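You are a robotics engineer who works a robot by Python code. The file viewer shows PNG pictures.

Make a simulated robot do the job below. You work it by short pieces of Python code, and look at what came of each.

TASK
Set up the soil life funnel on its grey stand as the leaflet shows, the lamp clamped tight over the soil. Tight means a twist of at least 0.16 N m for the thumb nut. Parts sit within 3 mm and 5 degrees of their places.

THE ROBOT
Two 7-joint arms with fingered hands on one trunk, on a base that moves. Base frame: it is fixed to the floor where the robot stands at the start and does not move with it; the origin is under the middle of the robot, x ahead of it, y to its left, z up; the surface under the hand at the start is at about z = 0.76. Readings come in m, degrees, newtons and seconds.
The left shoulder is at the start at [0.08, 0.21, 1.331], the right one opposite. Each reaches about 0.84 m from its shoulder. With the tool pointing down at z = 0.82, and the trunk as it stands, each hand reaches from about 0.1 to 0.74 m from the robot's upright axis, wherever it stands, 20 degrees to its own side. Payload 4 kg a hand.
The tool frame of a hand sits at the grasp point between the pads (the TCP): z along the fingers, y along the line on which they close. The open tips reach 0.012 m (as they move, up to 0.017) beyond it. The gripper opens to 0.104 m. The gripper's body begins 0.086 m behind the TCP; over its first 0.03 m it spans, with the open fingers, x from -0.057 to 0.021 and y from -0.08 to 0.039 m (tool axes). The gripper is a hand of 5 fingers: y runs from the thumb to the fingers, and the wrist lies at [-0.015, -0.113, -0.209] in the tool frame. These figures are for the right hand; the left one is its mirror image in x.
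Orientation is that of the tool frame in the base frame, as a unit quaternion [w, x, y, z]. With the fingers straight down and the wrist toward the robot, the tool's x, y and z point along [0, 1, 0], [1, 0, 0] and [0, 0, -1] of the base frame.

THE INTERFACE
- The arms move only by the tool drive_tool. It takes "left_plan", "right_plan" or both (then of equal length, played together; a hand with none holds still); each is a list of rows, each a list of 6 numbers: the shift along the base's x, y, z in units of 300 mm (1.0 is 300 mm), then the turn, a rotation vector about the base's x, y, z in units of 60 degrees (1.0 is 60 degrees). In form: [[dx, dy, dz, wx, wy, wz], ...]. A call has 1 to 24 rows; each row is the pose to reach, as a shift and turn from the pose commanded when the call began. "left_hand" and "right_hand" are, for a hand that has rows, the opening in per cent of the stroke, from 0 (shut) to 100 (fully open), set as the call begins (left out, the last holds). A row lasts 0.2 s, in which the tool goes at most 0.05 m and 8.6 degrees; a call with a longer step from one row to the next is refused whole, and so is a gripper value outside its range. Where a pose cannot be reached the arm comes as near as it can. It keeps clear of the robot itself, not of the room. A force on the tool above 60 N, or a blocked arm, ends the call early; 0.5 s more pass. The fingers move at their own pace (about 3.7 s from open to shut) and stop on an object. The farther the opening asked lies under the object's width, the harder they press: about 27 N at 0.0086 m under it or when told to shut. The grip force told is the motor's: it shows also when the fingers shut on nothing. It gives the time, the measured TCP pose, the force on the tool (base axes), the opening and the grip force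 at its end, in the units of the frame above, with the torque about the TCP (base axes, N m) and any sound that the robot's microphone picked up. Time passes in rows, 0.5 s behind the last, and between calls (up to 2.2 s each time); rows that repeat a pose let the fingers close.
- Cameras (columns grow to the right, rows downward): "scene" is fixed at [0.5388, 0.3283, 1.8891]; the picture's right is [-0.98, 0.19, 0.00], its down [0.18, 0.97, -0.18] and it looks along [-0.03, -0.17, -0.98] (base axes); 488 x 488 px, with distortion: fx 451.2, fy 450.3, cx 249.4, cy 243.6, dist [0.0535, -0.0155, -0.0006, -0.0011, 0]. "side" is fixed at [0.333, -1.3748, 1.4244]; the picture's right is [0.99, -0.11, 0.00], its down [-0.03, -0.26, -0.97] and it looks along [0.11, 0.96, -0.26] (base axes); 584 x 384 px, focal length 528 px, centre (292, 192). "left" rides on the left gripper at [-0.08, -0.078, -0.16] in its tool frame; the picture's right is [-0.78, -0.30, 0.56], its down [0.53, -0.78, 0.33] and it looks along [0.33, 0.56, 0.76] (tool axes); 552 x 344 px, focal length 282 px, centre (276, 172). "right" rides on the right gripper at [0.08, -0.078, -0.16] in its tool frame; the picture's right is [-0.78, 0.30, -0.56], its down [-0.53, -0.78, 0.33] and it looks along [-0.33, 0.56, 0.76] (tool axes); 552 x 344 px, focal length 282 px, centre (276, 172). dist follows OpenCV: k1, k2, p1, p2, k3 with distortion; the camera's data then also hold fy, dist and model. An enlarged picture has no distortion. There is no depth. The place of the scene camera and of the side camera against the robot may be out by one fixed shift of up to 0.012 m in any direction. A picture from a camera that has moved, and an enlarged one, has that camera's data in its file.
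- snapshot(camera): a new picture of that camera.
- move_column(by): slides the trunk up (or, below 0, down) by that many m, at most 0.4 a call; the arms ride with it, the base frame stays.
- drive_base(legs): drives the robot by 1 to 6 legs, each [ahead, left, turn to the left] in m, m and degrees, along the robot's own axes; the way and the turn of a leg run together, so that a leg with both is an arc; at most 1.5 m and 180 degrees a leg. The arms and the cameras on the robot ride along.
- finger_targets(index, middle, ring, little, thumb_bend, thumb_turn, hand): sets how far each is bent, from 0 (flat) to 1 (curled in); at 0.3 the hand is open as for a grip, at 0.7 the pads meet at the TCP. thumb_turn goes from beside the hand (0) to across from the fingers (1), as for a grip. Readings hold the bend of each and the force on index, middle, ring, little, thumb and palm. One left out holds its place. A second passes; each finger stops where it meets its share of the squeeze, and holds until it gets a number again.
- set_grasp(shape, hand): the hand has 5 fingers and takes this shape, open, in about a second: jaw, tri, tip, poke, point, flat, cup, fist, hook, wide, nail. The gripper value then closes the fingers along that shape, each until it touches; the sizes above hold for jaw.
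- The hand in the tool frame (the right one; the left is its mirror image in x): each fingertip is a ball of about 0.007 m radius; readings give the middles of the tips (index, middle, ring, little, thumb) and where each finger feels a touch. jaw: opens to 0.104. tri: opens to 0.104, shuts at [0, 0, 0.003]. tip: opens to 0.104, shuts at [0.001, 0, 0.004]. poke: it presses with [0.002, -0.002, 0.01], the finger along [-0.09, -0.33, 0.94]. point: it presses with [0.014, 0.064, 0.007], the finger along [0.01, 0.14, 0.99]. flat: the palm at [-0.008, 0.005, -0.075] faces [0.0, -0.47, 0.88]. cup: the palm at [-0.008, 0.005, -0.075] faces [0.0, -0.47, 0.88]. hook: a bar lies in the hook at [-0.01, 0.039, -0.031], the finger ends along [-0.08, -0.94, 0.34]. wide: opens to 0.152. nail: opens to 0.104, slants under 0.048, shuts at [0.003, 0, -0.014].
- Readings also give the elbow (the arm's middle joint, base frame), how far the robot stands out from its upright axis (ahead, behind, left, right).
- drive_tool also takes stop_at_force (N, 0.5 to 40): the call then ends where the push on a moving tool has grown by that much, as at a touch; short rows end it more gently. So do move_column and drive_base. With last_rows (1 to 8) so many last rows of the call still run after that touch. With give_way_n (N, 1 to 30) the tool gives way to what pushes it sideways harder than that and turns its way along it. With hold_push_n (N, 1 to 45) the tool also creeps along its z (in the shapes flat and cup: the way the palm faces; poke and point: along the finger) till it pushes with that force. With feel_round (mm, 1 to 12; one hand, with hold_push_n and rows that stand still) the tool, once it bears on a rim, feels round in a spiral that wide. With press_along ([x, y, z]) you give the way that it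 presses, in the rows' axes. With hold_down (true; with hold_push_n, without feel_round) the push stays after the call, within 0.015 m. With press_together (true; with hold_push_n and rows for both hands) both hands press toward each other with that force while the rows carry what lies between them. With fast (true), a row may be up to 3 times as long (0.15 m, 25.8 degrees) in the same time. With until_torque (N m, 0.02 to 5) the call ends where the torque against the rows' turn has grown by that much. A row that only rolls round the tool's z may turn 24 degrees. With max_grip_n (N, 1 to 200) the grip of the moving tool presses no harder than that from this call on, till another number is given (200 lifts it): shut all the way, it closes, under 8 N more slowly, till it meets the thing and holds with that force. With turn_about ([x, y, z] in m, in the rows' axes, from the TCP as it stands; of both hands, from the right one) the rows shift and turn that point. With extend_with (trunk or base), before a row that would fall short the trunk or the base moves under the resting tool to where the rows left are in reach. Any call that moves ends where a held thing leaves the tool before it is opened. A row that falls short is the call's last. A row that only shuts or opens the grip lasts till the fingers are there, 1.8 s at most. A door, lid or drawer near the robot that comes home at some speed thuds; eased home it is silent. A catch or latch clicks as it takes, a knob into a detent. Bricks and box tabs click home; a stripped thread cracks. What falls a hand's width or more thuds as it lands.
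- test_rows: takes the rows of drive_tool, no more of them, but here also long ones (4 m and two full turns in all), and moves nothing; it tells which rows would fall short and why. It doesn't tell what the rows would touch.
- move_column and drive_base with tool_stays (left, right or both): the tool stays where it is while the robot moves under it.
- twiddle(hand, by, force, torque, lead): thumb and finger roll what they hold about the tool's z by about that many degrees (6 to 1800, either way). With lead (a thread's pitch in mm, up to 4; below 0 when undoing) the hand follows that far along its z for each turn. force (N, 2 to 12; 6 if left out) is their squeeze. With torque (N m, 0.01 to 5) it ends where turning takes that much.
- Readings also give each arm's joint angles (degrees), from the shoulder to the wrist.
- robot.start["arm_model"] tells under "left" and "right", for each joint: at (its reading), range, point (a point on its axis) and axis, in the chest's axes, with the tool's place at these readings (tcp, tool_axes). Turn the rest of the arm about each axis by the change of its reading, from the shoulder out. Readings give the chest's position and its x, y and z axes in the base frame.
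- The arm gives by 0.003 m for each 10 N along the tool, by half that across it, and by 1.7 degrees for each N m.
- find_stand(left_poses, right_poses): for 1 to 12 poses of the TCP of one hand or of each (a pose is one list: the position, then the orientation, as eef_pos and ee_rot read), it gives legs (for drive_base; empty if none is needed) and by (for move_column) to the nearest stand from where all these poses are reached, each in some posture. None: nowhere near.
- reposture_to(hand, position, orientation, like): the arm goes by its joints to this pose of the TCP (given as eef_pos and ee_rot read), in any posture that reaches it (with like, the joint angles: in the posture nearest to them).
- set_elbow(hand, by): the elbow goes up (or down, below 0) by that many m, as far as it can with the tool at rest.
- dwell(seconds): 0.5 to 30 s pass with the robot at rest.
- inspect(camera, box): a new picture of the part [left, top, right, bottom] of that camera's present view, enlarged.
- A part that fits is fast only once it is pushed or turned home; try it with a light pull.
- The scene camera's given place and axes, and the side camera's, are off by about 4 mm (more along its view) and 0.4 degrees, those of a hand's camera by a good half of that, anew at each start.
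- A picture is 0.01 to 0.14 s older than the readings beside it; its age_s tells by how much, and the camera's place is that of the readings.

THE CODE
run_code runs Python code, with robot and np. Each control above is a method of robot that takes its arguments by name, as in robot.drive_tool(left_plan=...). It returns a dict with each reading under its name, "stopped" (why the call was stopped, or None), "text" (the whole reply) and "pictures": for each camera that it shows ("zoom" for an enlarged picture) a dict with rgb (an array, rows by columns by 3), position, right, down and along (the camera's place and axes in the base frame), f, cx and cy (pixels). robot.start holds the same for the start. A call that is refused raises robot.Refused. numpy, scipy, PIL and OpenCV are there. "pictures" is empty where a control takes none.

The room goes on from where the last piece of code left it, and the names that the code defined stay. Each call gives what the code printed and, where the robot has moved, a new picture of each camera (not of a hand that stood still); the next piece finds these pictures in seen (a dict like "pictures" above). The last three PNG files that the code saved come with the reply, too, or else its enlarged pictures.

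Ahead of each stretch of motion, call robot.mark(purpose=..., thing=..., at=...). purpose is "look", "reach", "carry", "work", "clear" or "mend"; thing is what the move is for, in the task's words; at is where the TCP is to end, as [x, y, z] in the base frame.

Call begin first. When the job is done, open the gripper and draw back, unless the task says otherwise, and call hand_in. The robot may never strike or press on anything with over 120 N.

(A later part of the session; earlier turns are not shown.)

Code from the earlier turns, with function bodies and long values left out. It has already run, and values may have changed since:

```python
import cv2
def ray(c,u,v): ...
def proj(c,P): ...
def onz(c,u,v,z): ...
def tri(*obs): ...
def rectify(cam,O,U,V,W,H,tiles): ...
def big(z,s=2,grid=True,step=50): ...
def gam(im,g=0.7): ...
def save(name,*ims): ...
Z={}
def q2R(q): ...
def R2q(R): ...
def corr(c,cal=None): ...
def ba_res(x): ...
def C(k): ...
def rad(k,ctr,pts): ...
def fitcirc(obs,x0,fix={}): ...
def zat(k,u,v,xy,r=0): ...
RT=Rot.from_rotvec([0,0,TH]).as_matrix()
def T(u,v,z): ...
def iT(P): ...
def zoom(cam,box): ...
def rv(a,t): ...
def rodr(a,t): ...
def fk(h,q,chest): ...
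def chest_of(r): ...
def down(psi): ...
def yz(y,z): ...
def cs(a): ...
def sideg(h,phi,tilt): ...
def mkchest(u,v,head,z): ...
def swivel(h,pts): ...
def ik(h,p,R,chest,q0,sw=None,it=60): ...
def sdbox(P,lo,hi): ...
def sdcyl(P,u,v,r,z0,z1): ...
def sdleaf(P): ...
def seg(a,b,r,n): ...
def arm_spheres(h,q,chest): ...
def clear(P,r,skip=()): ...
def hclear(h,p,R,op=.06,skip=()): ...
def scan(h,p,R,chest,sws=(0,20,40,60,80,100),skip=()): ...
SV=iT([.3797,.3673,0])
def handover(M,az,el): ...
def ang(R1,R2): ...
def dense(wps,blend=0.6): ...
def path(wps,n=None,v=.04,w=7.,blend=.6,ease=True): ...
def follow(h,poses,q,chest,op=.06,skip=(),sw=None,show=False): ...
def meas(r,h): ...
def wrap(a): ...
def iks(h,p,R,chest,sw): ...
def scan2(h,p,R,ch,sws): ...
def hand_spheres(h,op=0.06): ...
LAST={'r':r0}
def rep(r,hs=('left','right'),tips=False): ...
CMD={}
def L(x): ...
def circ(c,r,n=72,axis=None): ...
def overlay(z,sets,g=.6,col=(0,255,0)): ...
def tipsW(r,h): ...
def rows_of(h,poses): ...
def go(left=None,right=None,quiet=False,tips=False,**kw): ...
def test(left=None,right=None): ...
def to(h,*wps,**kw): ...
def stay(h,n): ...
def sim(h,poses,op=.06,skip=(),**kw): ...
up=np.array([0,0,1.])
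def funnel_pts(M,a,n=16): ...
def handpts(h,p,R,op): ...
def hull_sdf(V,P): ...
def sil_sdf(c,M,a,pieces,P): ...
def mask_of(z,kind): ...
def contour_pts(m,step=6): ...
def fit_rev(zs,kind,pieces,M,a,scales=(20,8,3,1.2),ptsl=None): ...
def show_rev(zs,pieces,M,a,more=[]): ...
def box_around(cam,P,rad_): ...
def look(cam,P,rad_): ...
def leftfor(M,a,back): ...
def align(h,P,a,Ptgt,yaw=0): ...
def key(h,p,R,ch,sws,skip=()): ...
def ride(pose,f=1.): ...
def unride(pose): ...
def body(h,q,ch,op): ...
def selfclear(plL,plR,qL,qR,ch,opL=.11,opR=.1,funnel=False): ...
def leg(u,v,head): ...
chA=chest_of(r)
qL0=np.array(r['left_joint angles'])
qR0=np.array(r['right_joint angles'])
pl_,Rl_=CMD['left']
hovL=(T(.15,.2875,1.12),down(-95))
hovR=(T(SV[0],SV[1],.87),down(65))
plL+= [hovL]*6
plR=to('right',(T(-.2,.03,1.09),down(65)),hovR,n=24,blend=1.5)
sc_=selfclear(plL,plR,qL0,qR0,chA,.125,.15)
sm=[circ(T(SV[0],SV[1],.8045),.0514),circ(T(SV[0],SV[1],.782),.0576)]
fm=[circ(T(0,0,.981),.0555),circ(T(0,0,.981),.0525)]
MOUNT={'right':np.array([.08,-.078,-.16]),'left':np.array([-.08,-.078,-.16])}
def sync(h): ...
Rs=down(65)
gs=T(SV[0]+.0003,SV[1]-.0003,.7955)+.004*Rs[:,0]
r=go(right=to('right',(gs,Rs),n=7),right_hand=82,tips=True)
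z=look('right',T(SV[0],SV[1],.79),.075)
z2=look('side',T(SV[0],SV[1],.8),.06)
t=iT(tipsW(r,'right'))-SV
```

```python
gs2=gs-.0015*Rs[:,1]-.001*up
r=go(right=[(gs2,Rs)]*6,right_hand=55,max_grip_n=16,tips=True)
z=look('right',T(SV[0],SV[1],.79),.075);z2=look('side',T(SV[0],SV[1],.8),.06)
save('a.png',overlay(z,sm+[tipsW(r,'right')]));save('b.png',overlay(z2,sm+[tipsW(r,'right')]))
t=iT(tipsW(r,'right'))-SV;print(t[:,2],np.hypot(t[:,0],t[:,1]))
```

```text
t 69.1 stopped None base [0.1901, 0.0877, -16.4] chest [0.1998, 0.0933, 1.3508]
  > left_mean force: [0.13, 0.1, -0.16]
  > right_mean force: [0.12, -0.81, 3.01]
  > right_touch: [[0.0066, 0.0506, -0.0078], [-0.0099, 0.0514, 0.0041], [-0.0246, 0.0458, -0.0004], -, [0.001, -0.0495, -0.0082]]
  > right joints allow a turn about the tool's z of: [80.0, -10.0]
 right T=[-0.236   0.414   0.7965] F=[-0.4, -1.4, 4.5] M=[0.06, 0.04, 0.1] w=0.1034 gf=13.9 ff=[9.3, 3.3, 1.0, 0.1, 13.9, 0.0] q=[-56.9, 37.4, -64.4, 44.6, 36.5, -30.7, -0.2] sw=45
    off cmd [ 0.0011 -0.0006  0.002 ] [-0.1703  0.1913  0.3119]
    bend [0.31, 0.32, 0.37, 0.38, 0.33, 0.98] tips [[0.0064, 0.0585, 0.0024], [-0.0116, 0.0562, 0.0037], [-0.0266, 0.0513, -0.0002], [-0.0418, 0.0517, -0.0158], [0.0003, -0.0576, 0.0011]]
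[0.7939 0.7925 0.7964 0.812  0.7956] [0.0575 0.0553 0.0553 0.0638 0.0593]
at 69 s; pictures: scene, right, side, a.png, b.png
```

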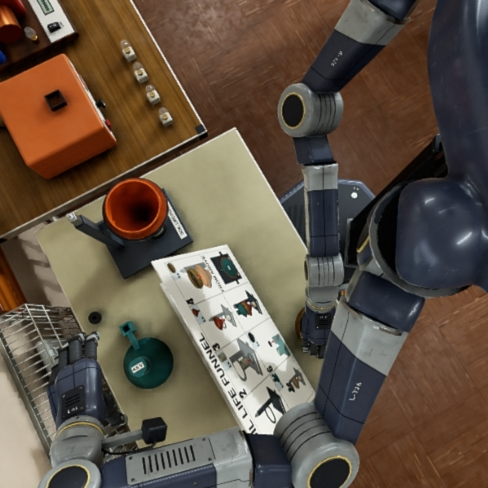

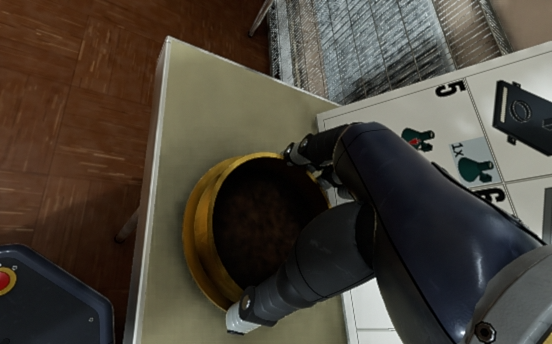

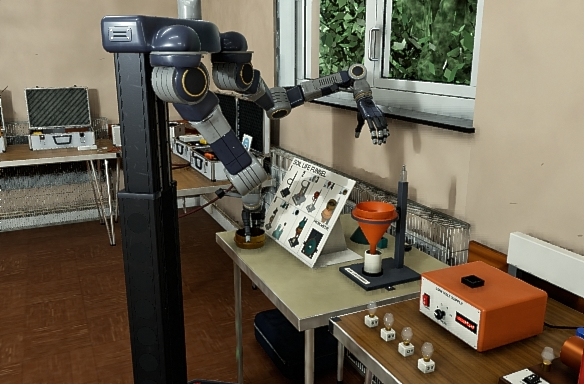

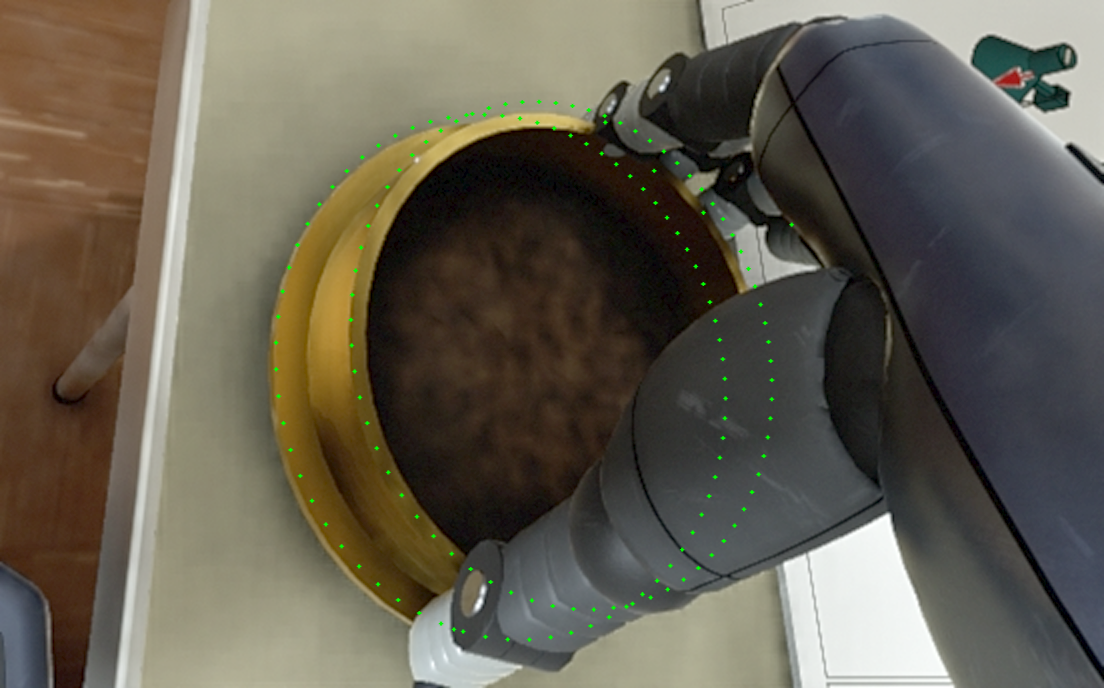

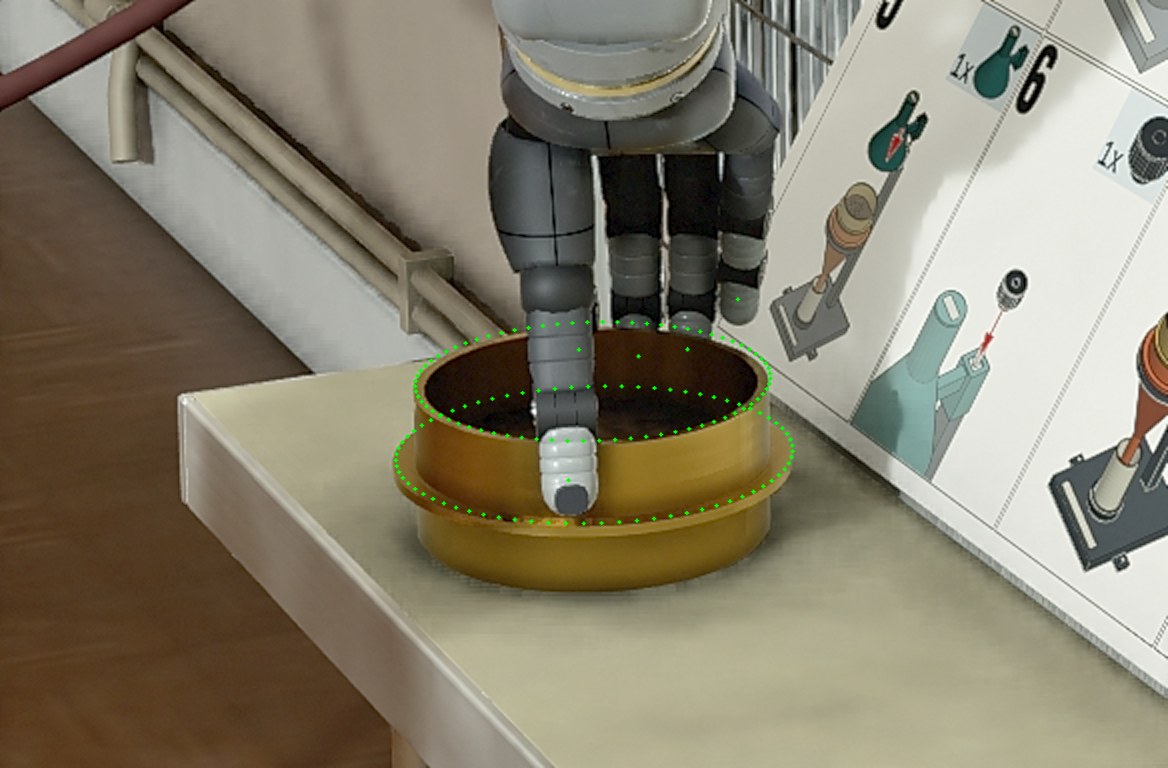

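```python
robot.mark(purpose='carry',thing='sieve with soil',at=L(T(0,0,.997)))
r=go(right=to('right',(gs2+RT@np.array([0,-.008,.04]),Rs),n=5),tips=True)
SPIECES=[[(0,.0512),(.0435,.0512)],[(.0225,.0575),(.0252,.0575)]]
p,R=meas(r,'right');M=p+R@np.array([-.003,0,-.007]);a=up.copy()
zs=[look('side',M-.02*up,.06),look('right',M-.02*up,.08)]
M,a=fit_rev(zs,'yellow',SPIECES,M,a,scales=(8,3,1.2));print('in tool',(M-p)@R,a@R)
show_rev(zs,SPIECES,M,a)
```

```text
t 70.5 stopped stopped in row 5 (right hand): the held thing left the tool; the commanded pose is now the measured one base [0.1901, 0.0877, -16.4] chest [0.2001, 0.0938, 1.3508]
  > right joints allow a turn about the tool's z of: [100.0, -60.0]
  > stopped in row 5 (right hand): the held thing left the tool; the commanded pose is now the measured one
 right T=[-0.2351  0.4052  0.8368] F=[0.3, -0.3, 0.2] M=[0.04, -0.01, 0.03] w=0.0908 gf=3.2 ff=[0.1, 0.0, 0.0, 0.0, 0.0, 0.0] q=[-50.6, 36.1, -64.7, 56.0, 32.3, -38.9, 1.6] sw=42
    off cmd [0. 0. 0.] [0. 0. 0.]
    bend [0.37, 0.38, 0.38, 0.37, 0.34, 0.99] tips [[0.0058, 0.0498, 0.005], [-0.0122, 0.049, 0.0035], [-0.0277, 0.0491, 0.0001], [-0.043, 0.0522, -0.0168], [-0.0012, -0.0444, 0.0053]]
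fit n [62, 67] rms 2.26 M [-0.2245  0.4087  0.8303] a [0.1015 0.3149 0.9437]
in tool [-0.0081  0.0076  0.0065] [ 0.0406  0.3283 -0.9437]
at 71 s; pictures: scene, right, side, a.png, b.png
```

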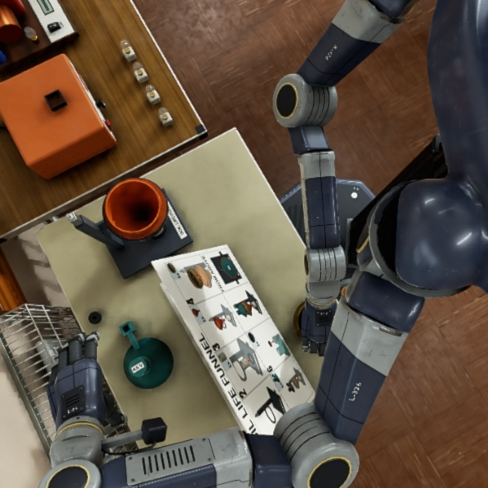

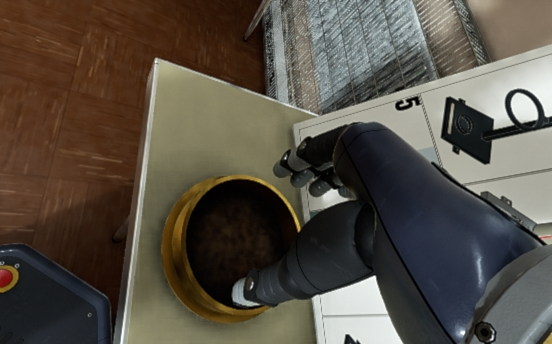

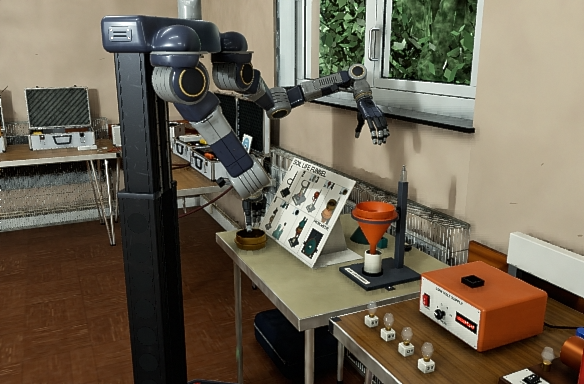

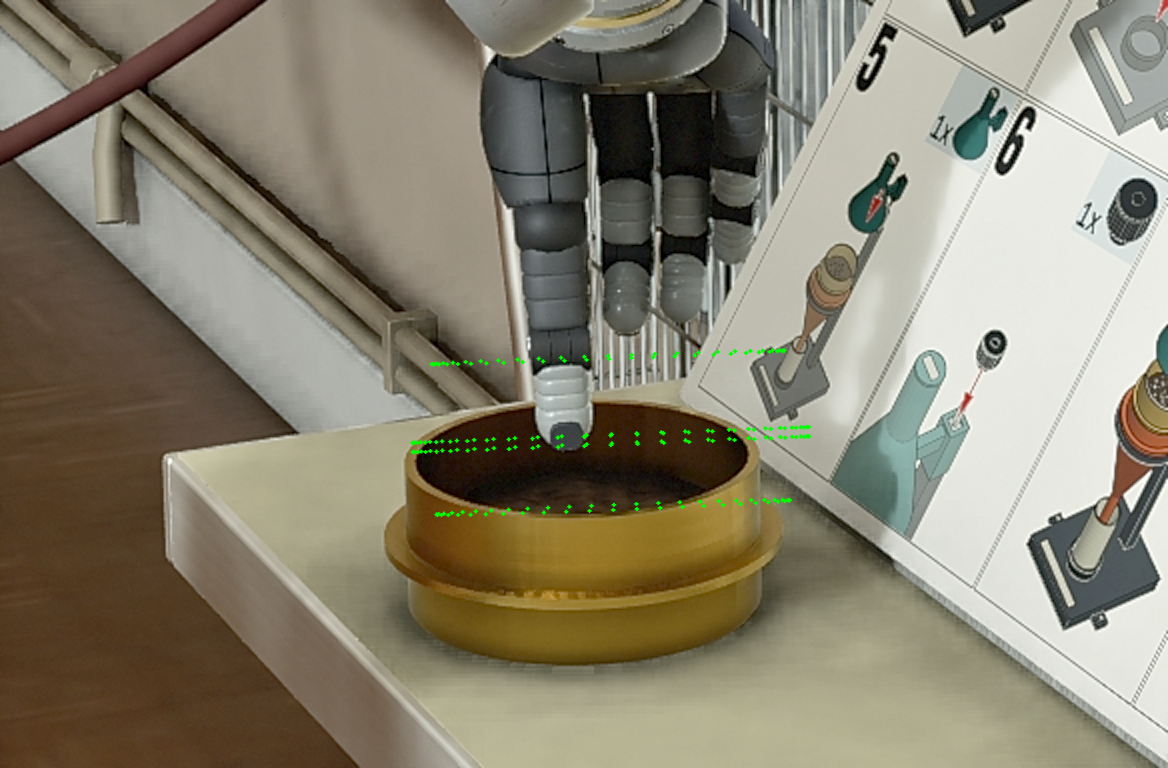

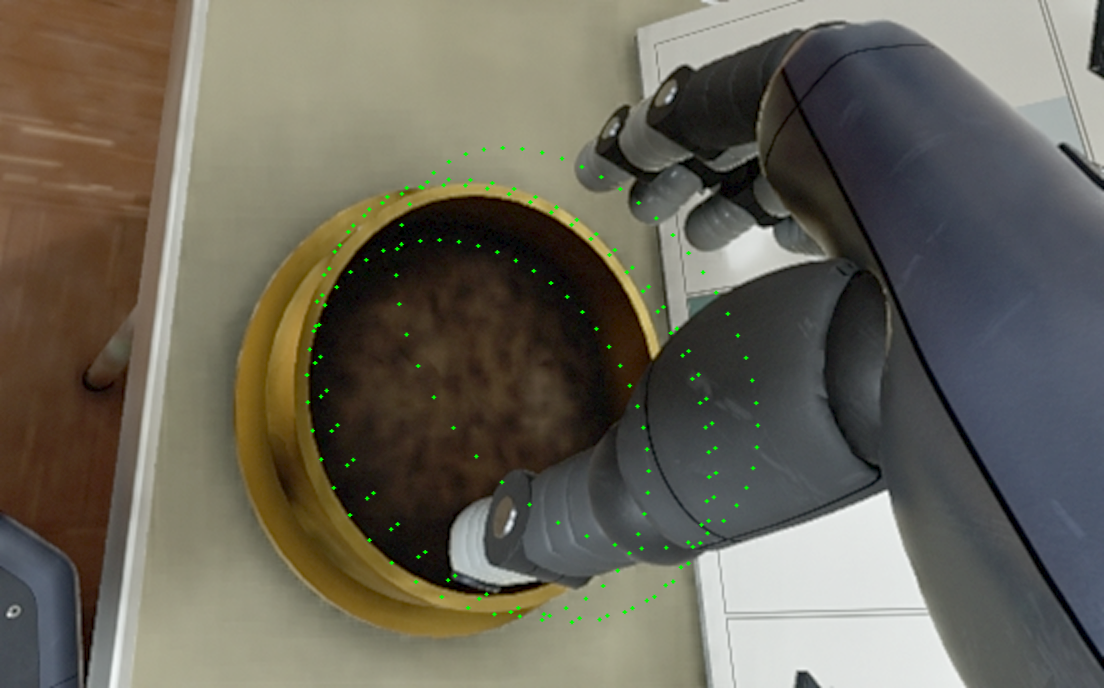

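```python
print([l for l in r['text'].split('\n') if 'sound' in l or 'hear' in l])
M=T(SV[0],SV[1]-.008,.8035);a=up.copy()
zs=[look('side',M-.02*up,.06),look('right',M-.02*up,.09),look('scene',M,.08)]
M,a=fit_rev(zs,'yellow',SPIECES,M,a,scales=(12,5,2,1.2))
fit_rev([zs[0],zs[2]],'yellow',SPIECES,M,a,scales=(3,1.2))
show_rev(zs,SPIECES,M,a)
```

```text
[]
fit n [126, 180, 108] rms 1.7 M [-0.235   0.3996  0.8034] a [-0.0149  0.011   0.9998]
fit n [140, 105] rms 1.48 M [-0.2359  0.4002  0.8031] a [-0.0061  0.0111  0.9999]
at 71 s; pictures: a.png, b.png, c.png
```

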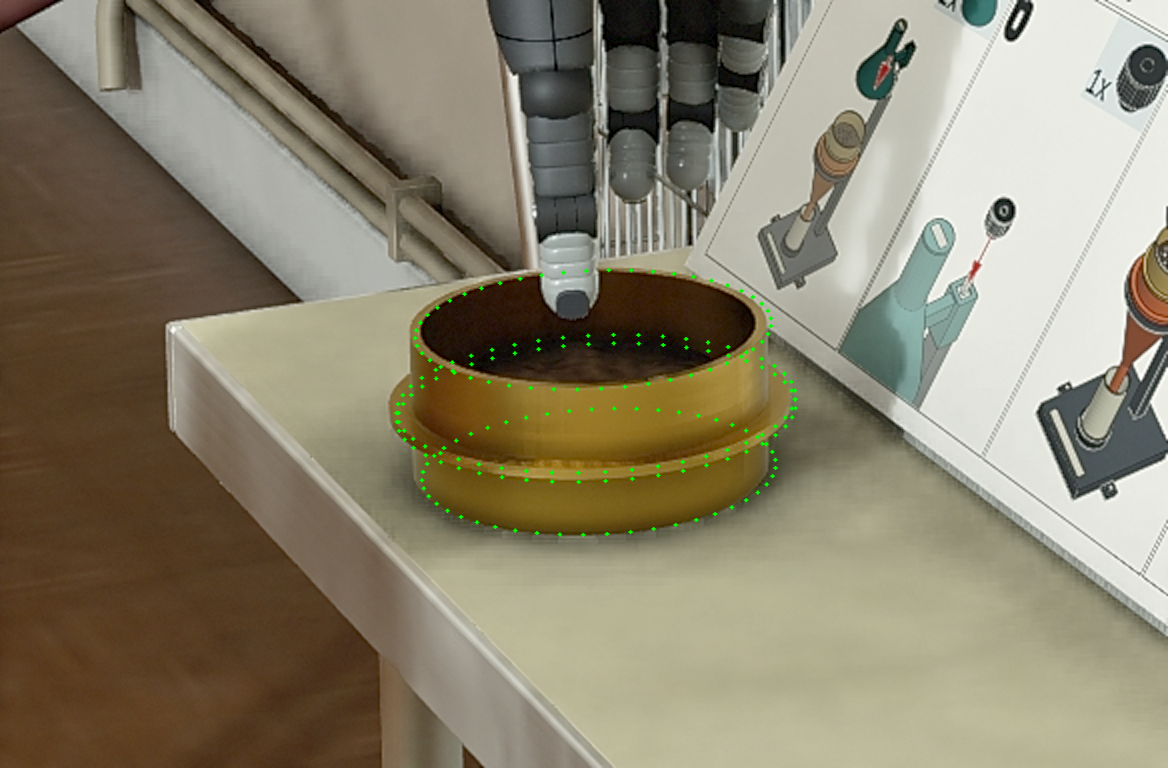

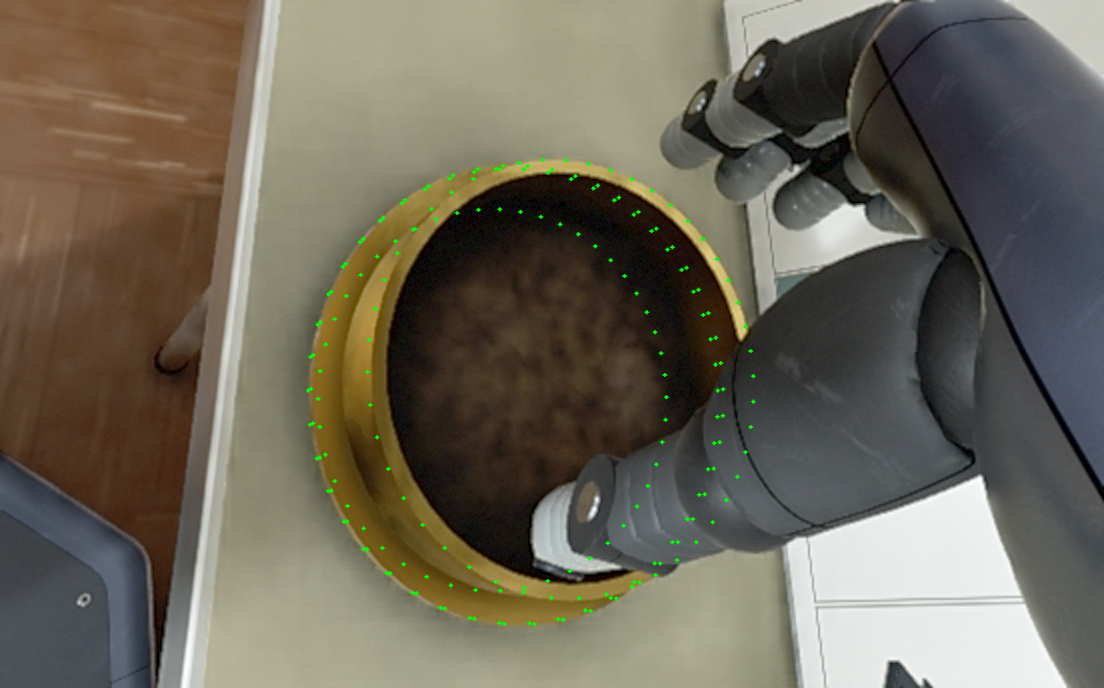

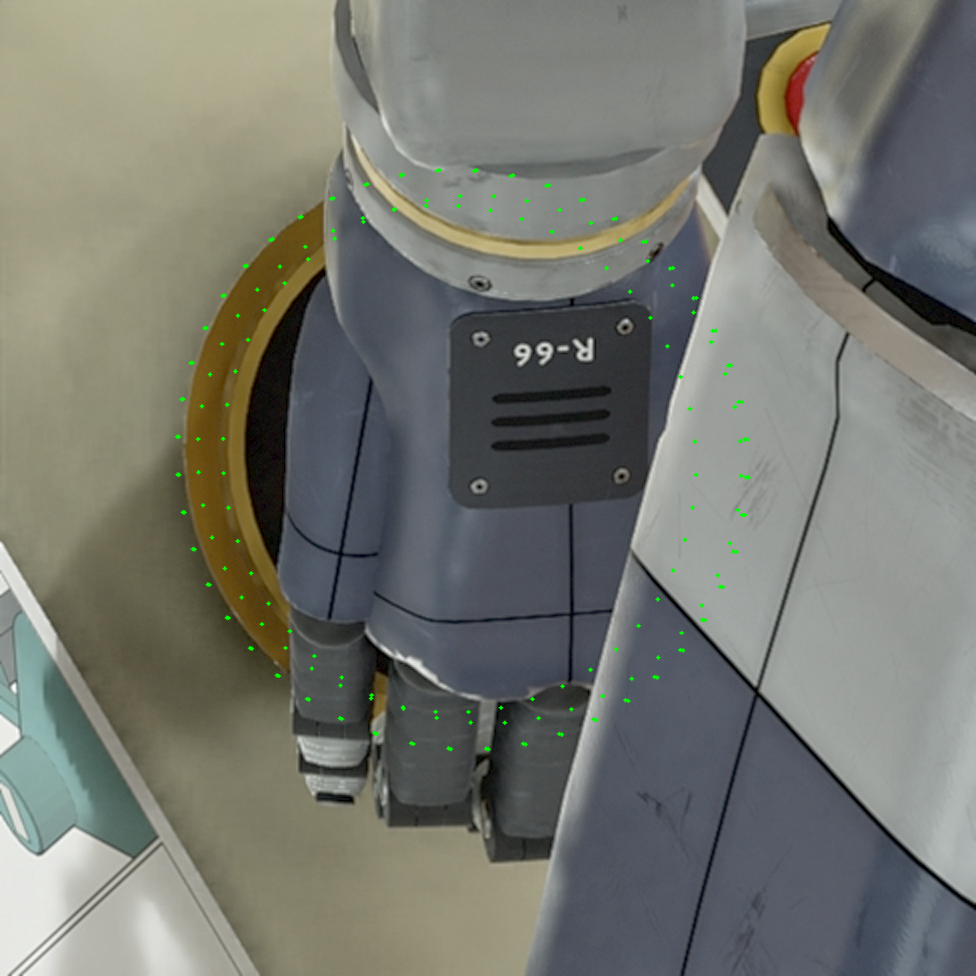

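```python
SV=np.array([-.2362,.4003,0])
Rs2=rv(Rs[:,0],-2.5)@Rs;print(Rs2[:,1],Rs2[:,2]@Rs)
gs=T(SV[0],SV[1],.7925)+.005*Rs[:,0]-.0005*Rs[:,1]
robot.mark(purpose='mend',thing='sieve with soil',at=L(gs))
pl=to('right',(gs+.04*up,Rs2),n=5,ease=False);pl+=path([pl[-1],(gs,Rs2)],n=6)
r=go(right=pl,right_hand=82,tips=True)
sm=[circ(T(SV[0],SV[1],.8035),.0512),circ(T(SV[0],SV[1],.781),.0575)]
z=look('right',T(SV[0],SV[1],.79),.085);z2=look('side',T(SV[0],SV[1],.8),.06)
save('a.png',overlay(z,sm+[tipsW(r,'right')]));save('b.png',overlay(z2,sm+[tipsW(r,'right')]))
t=iT(tipsW(r,'right'))-SV;print(t[:,2],np.hypot(t[:,0],t[:,1]))
```

```text
[0.1131 0.9926 0.0436] [-0.      0.0436  0.999 ]
t 73.1 stopped None base [0.1901, 0.0877, -16.4] chest [0.2, 0.0939, 1.3508]
  > right joints allow a turn about the tool's z of: [90.0, -10.0]
 right T=[-0.2409  0.402   0.7935] F=[-0.8, 0.2, -0.2] M=[0.05, -0.01, 0.03] w=0.1239 gf=0.1 ff=[0.0, 0.0, 0.1, 0.0, 0.1, 0.1] q=[-52.5, 33.4, -64.7, 48.5, 33.5, -28.6, -1.3] sw=42
    off cmd [0.0001 0.     0.001 ] [-0.0957  0.3096  0.1965]
    bend [0.25, 0.24, 0.23, 0.18, 0.0, 0.99] tips [[0.0063, 0.0686, -0.0028], [-0.0113, 0.0684, -0.0023], [-0.028, 0.0698, -0.0057], [-0.0429, 0.0664, -0.0265], [0.0001, -0.0701, -0.0032]]
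[0.7991 0.7985 0.8019 0.8224 0.7939] [0.0689 0.0681 0.0728 0.0752 0.0708]
at 73 s; pictures: scene, right, side, a.png, b.png
```

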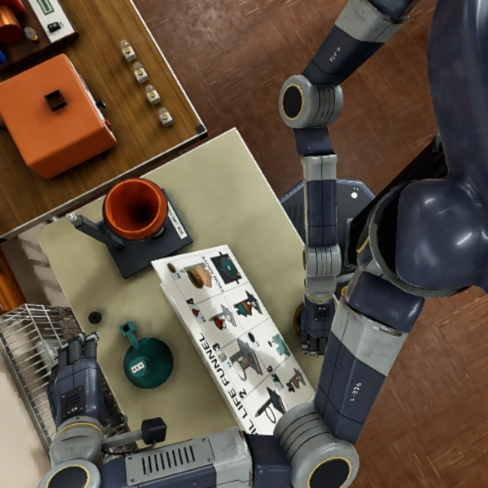

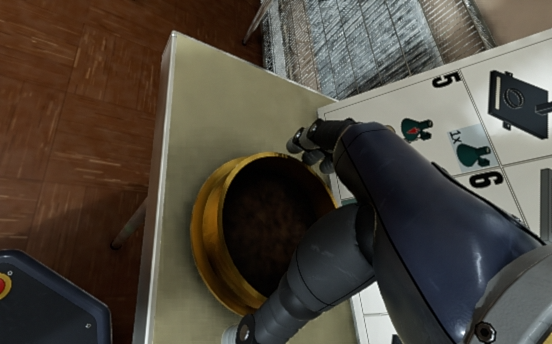

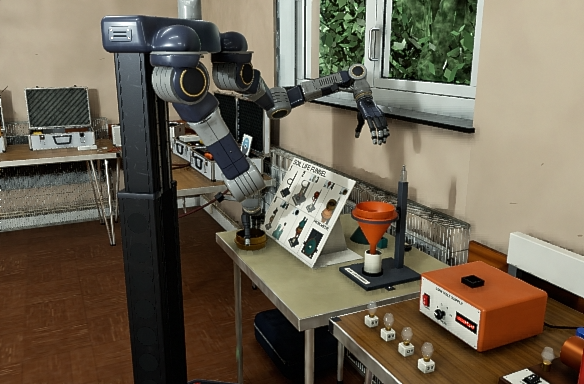

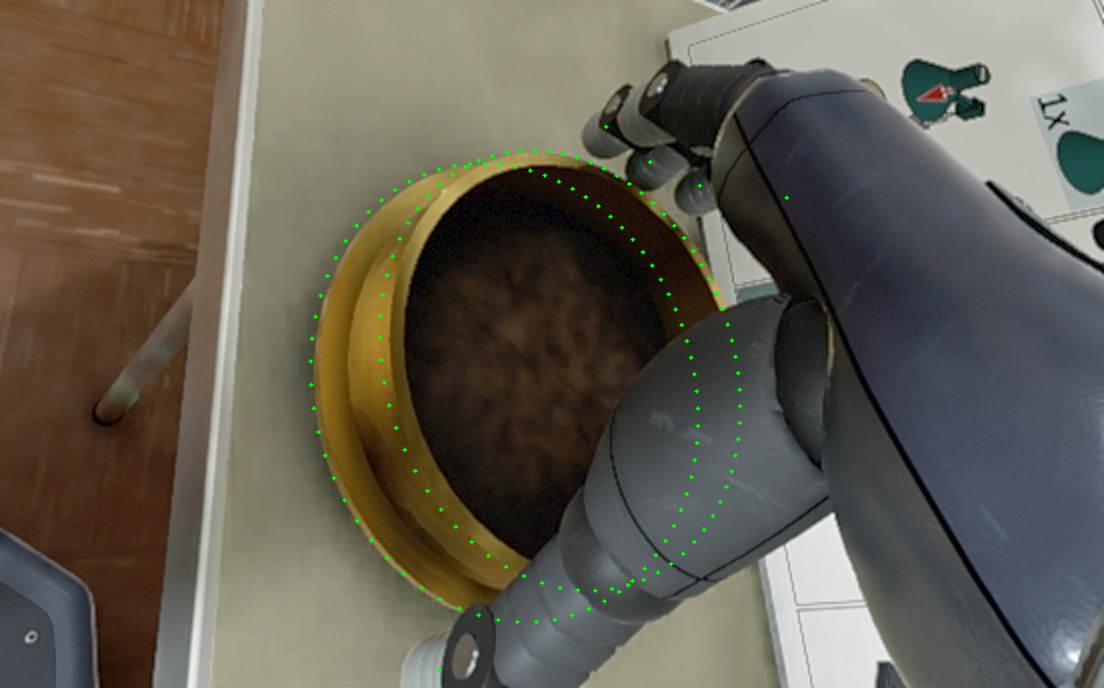

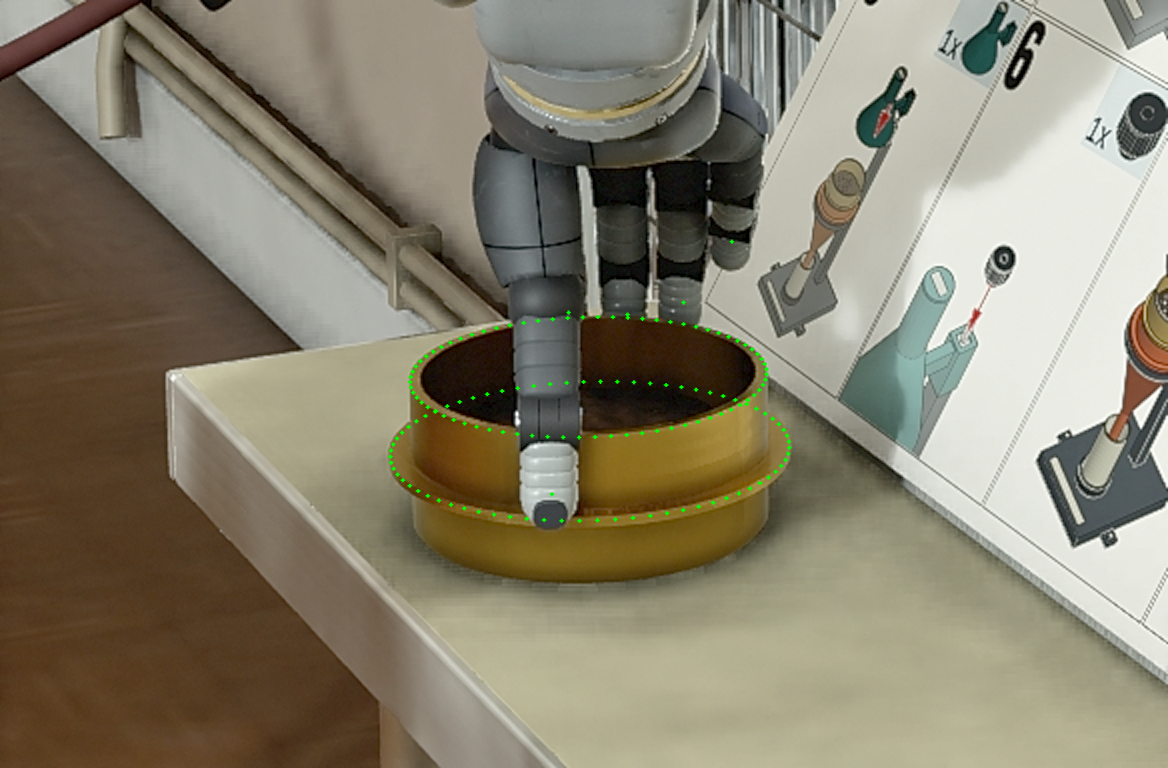

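```python
Rs3=rv(Rs[:,0],-1.2)@Rs;gs3=gs-.0013*up
r=go(right=[(gs3,Rs3)]*10,right_hand=55,max_grip_n=15,tips=True)
z=look('right',T(SV[0],SV[1],.79),.085);z2=look('side',T(SV[0],SV[1],.8),.06)
save('a.png',overlay(z,sm+[tipsW(r,'right')]));save('b.png',overlay(z2,sm+[tipsW(r,'right')]))
t=iT(tipsW(r,'right'))-SV;print(t[:,2],np.hypot(t[:,0],t[:,1]))
Z['ref']=zoom('right',[130,130,474,344])
```

```text
t 75.3 stopped None base [0.1901, 0.0877, -16.4] chest [0.1997, 0.0936, 1.3508]
  > left_mean force: [0.0, -0.15, 0.09]
  > right_mean force: [-0.47, -0.48, 3.53]
  > right_touch: [[0.0067, 0.0482, -0.0108], [-0.0093, 0.0522, 0.0051], [-0.0259, 0.045, 0.0004], -, [-0.0004, -0.0505, -0.0116]]
  > right joints allow a turn about the tool's z of: [90.0, -50.0]
 right T=[-0.2405  0.4036  0.7945] F=[0.1, -0.3, 5.0] M=[0.05, 0.02, -0.07] w=0.1025 gf=14.6 ff=[13.8, 6.4, 0.9, 0.0, 19.9, 0.0] q=[-53.5, 34.1, -64.4, 48.0, 33.1, -29.6, -0.3] sw=42
    off cmd [0.0005 0.0016 0.0033] [ 0.1048 -0.2163  0.0752]
    bend [0.3, 0.33, 0.37, 0.39, 0.34, 0.97] tips [[0.0069, 0.058, 0.0029], [-0.0109, 0.0553, 0.0041], [-0.0284, 0.0498, 0.0002], [-0.0426, 0.0505, -0.0146], [0.0003, -0.0595, 0.0019]]
[0.793  0.7918 0.7956 0.8104 0.7912] [0.0604 0.0568 0.056  0.0634 0.0585]
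at 75 s; pictures: scene, right, side, a.png, b.png
```

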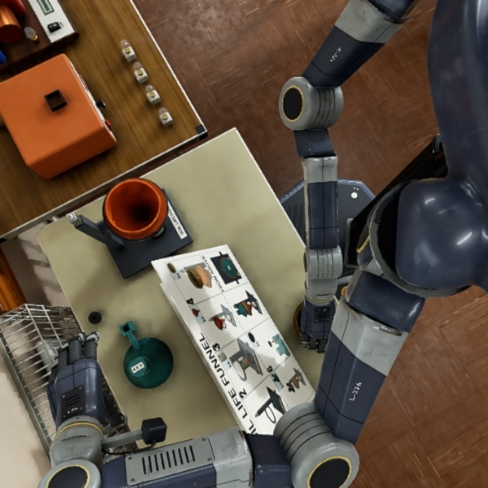

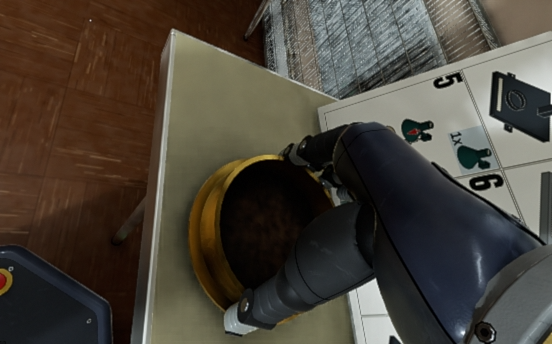

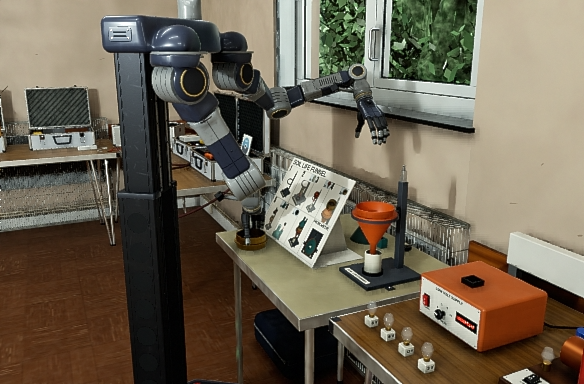

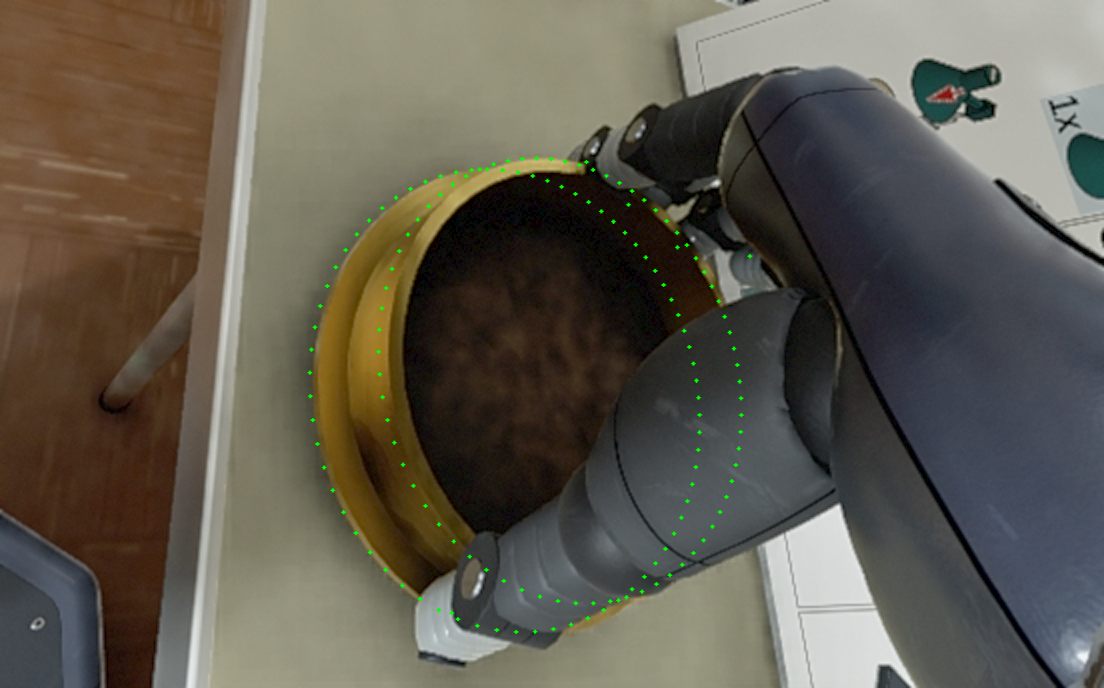

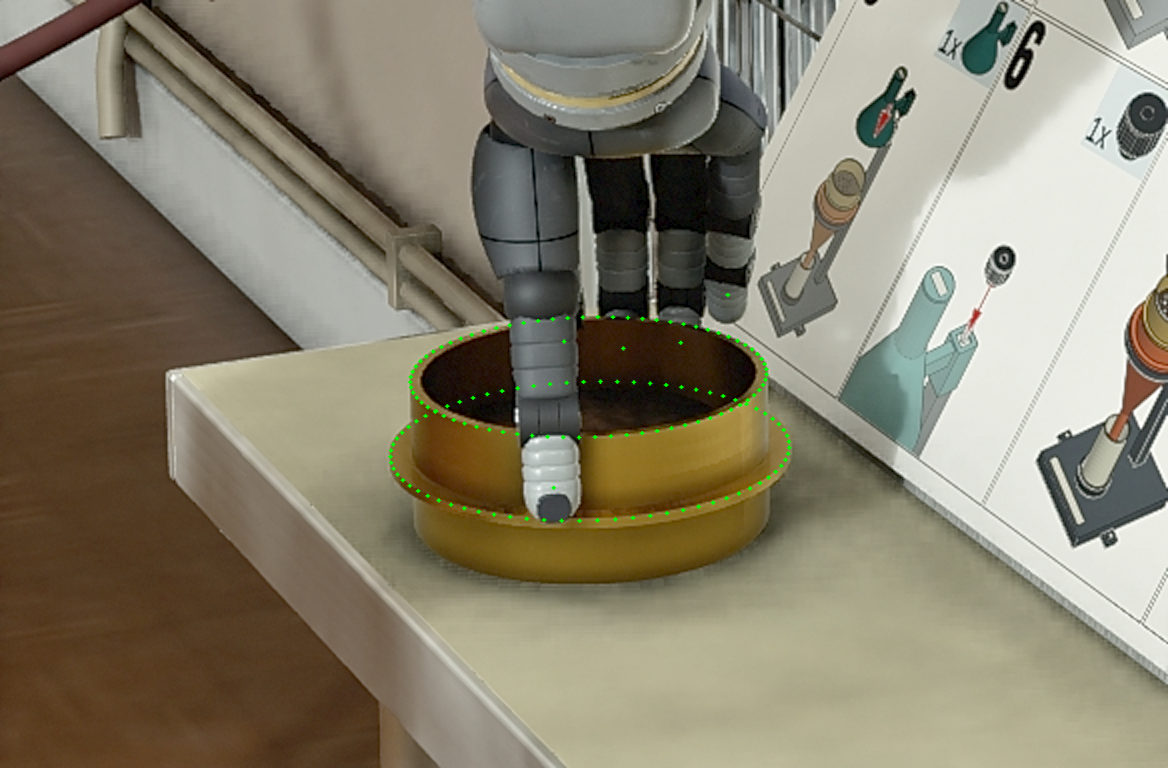

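```python
def diffimg(z0,z1): return np.dstack([cv2.cvtColor(gam(big(z0)),cv2.COLOR_RGB2GRAY)]+[cv2.cvtColor(gam(big(z1)),cv2.COLOR_RGB2GRAY)]*2)
robot.mark(purpose='carry',thing='sieve with soil',at=L(T(0,0,.995)))
pl=to('right',(gs3+.011*up,Rs3),n=4,ease=False)
r=go(right=pl+[pl[-1]]*4,tips=True)
Z['ref2']=zoom('right',[130,130,474,344]);save('a.png',diffimg(Z['ref'],Z['ref2']))
z2=look('side',T(SV[0],SV[1],.8),.06);save('b.png',overlay(z2,sm+[tipsW(r,'right')]))
```

```text
t 77.0 stopped None base [0.1901, 0.0877, -16.4] chest [0.2001, 0.094, 1.3508]
  > left_mean force: [0.05, 0.13, 0.03]
  > right_mean force: [-0.23, 0.1, -2.48]
  > right_touch: [[0.0055, 0.0474, -0.0054], [-0.0101, 0.0507, 0.003], [-0.0262, 0.0455, -0.0002], -, [-0.0006, -0.0514, -0.0121]]
  > right joints allow a turn about the tool's z of: [90.0, -50.0]
 right T=[-0.2405  0.4031  0.8008] F=[0.0, 0.0, -3.1] M=[0.03, 0.0, 0.0] w=0.1018 gf=15.0 ff=[13.8, 5.6, 1.4, 0.0, 19.4, 0.1] q=[-52.5, 33.9, -64.4, 50.2, 32.2, -31.5, 0.1] sw=41
    off cmd [ 0.0004  0.0011 -0.0014] [-0.1296  0.1241  0.0774]
    bend [0.31, 0.34, 0.37, 0.39, 0.34, 0.98] tips [[0.0064, 0.0561, 0.0028], [-0.0114, 0.0544, 0.0038], [-0.0269, 0.0496, -0.0003], [-0.0426, 0.0505, -0.0146], [0.0003, -0.0595, 0.0019]]
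at 77 s; pictures: scene, right, side, a.png, b.png
```

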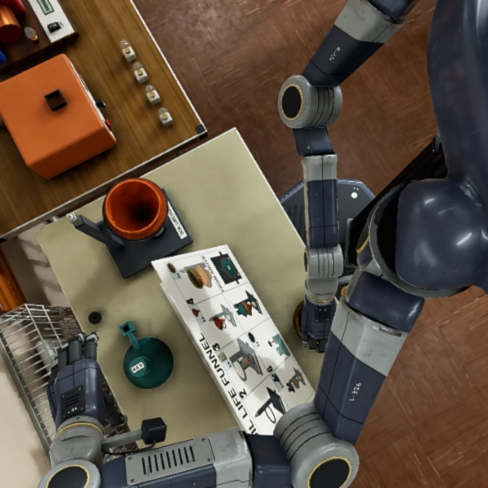

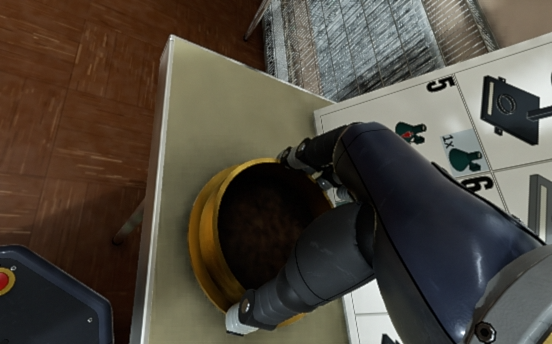

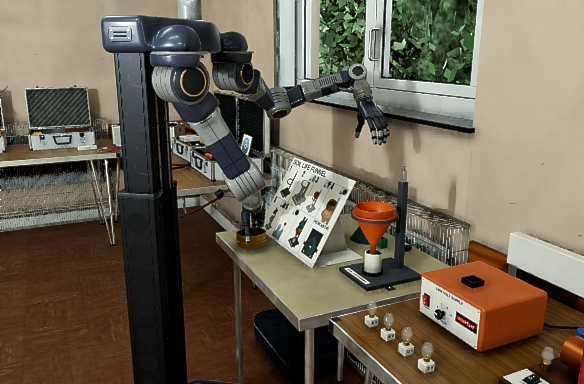

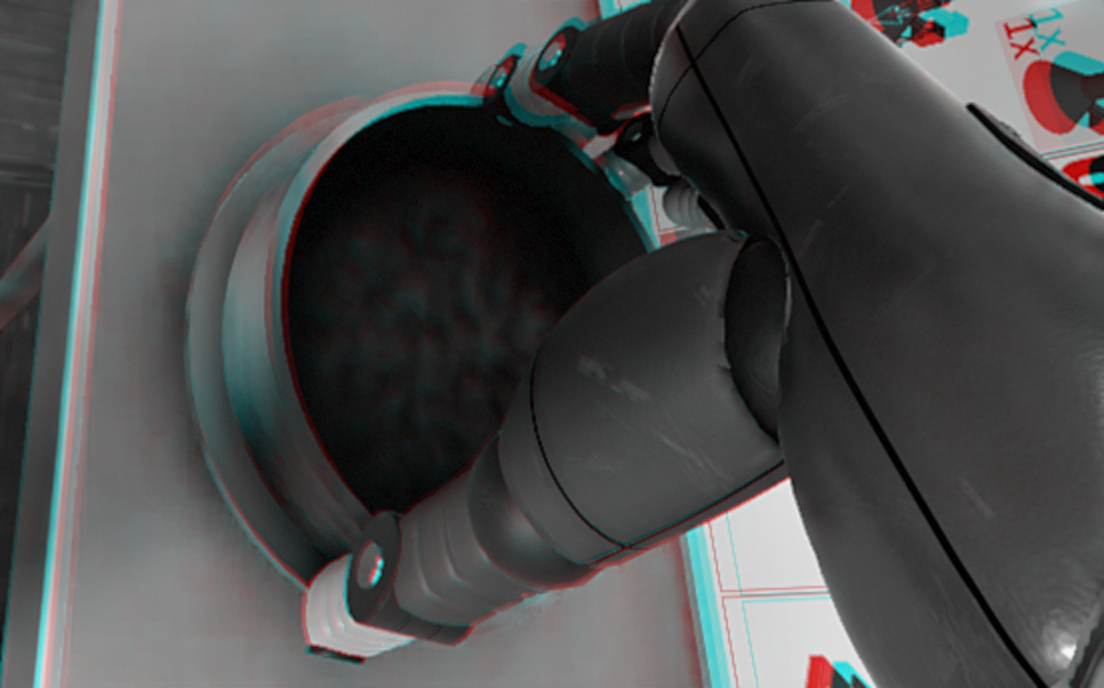

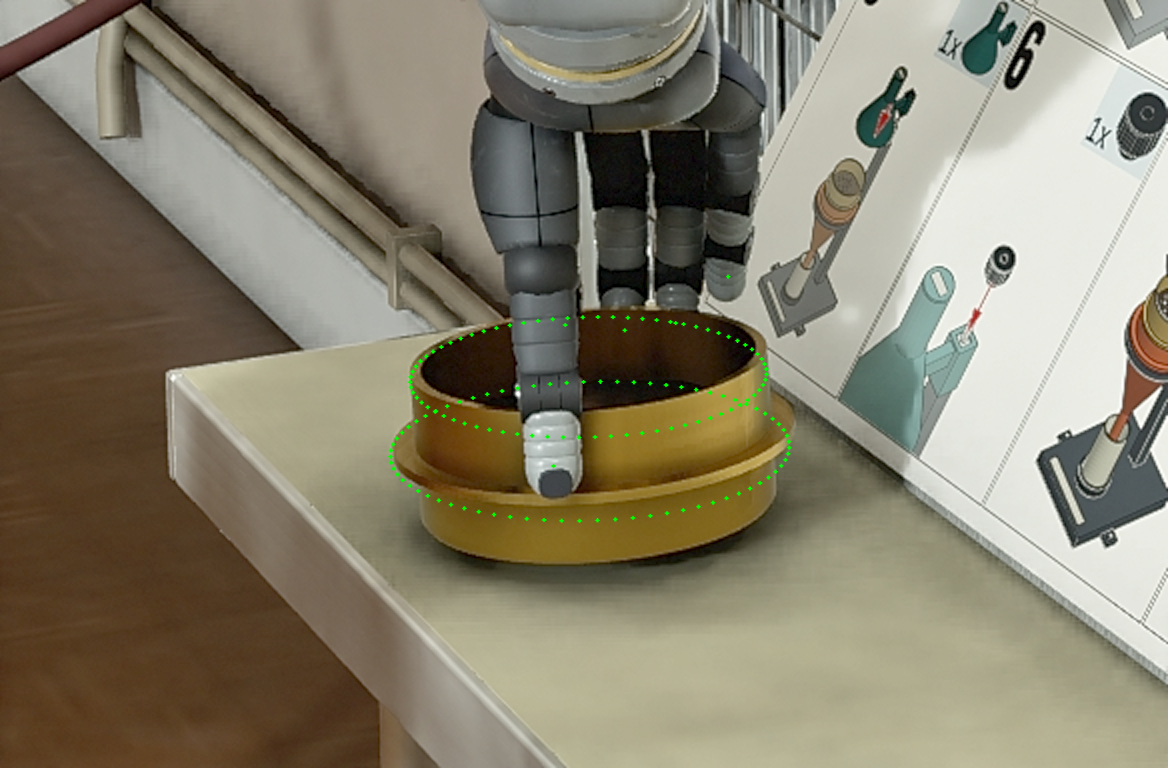

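```python
gs4=T(SV[0],SV[1],.7945)+.0085*Rs[:,0]-.001*Rs[:,1];Rs4=rv(Rs[:,0],-.5)@Rs
robot.mark(purpose='mend',thing='sieve with soil',at=L(gs4))
r=go(right=to('right',(gs3+.001*up,Rs3),n=3,ease=False))
r=go(right=stay('right',3)+to('right',(gs4,Rs4),n=2,ease=False),right_hand=77,tips=True)
M=T(SV[0],SV[1],.8035);a=up.copy()
zs=[look('side',M-.02*up,.06),look('right',M-.02*up,.09),look('scene',M,.08)]
M,a=fit_rev(zs,'yellow',SPIECES,M,a,scales=(5,2,1.2))
show_rev(zs[:2],SPIECES,M,a,[tipsW(r,'right')])
p,R=meas(r,'right');print('in tool',(M-p)@R)
t=iT(tipsW(r,'right'))-iT(M)*[1,1,0];print(t[:,2],np.hypot(t[:,0],t[:,1]))
```

```text
t 77.8 stopped None base [0.1901, 0.0877, -16.4] chest [0.1992, 0.0935, 1.3503]
  > right_touch: [[0.0057, 0.0475, -0.0071], [-0.0091, 0.0495, 0.0031], [-0.0258, 0.0452, 0.0], -, [-0.0003, -0.051, -0.0127]]
  > right joints allow a turn about the tool's z of: [90.0, -50.0]
 right T=[-0.2403  0.4039  0.7974] F=[-0.2, -2.7, 7.2] M=[0.35, 0.05, 0.02] w=0.1013 gf=15.2 ff=[16.3, 5.4, 1.1, 0.1, 20.4, 0.0] q=[-52.9, 33.8, -64.2, 48.8, 33.0, -29.7, -0.7] sw=42
    off cmd [0.0006 0.002  0.0052] [ 0.5731 -0.2797  0.0766]
t 80.5 stopped None base [0.1901, 0.0877, -16.4] chest [0.1992, 0.0936, 1.3515]
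  > right joints allow a turn about the tool's z of: [90.0, -50.0]
 right T=[-0.2438  0.4037  0.7942] F=[0.8, 0.5, 0.6] M=[0.01, -0.02, -0.02] w=0.1127 gf=0.1 ff=[0.2, 0.0, 0.1, 0.0, 0.0, 0.0] q=[-53.9, 33.9, -64.0, 48.6, 31.9, -31.1, 0.8] sw=42
    off cmd [ 0.0005  0.0007 -0.0003] [-0.0699 -0.0654  0.0764]
    bend [0.26, 0.27, 0.26, 0.21, 0.14, 0.97] tips [[0.0057, 0.0627, 0.0009], [-0.0113, 0.0651, -0.0003], [-0.0289, 0.0654, -0.0028], [-0.0434, 0.0638, -0.023], [-0.0001, -0.0652, -0.0014]]
fit n [138, 126, 109] rms 1.65 M [-0.2353  0.3981  0.803 ] a [-0.0073  0.0121  0.9999]
in tool [-0.0101 -0.0015 -0.0088]
[0.7938 0.795  0.7976 0.8178 0.7951] [0.0662 0.0667 0.0695 0.0732 0.0644]
at 80 s; pictures: scene, right, side, a.png, b.png
```

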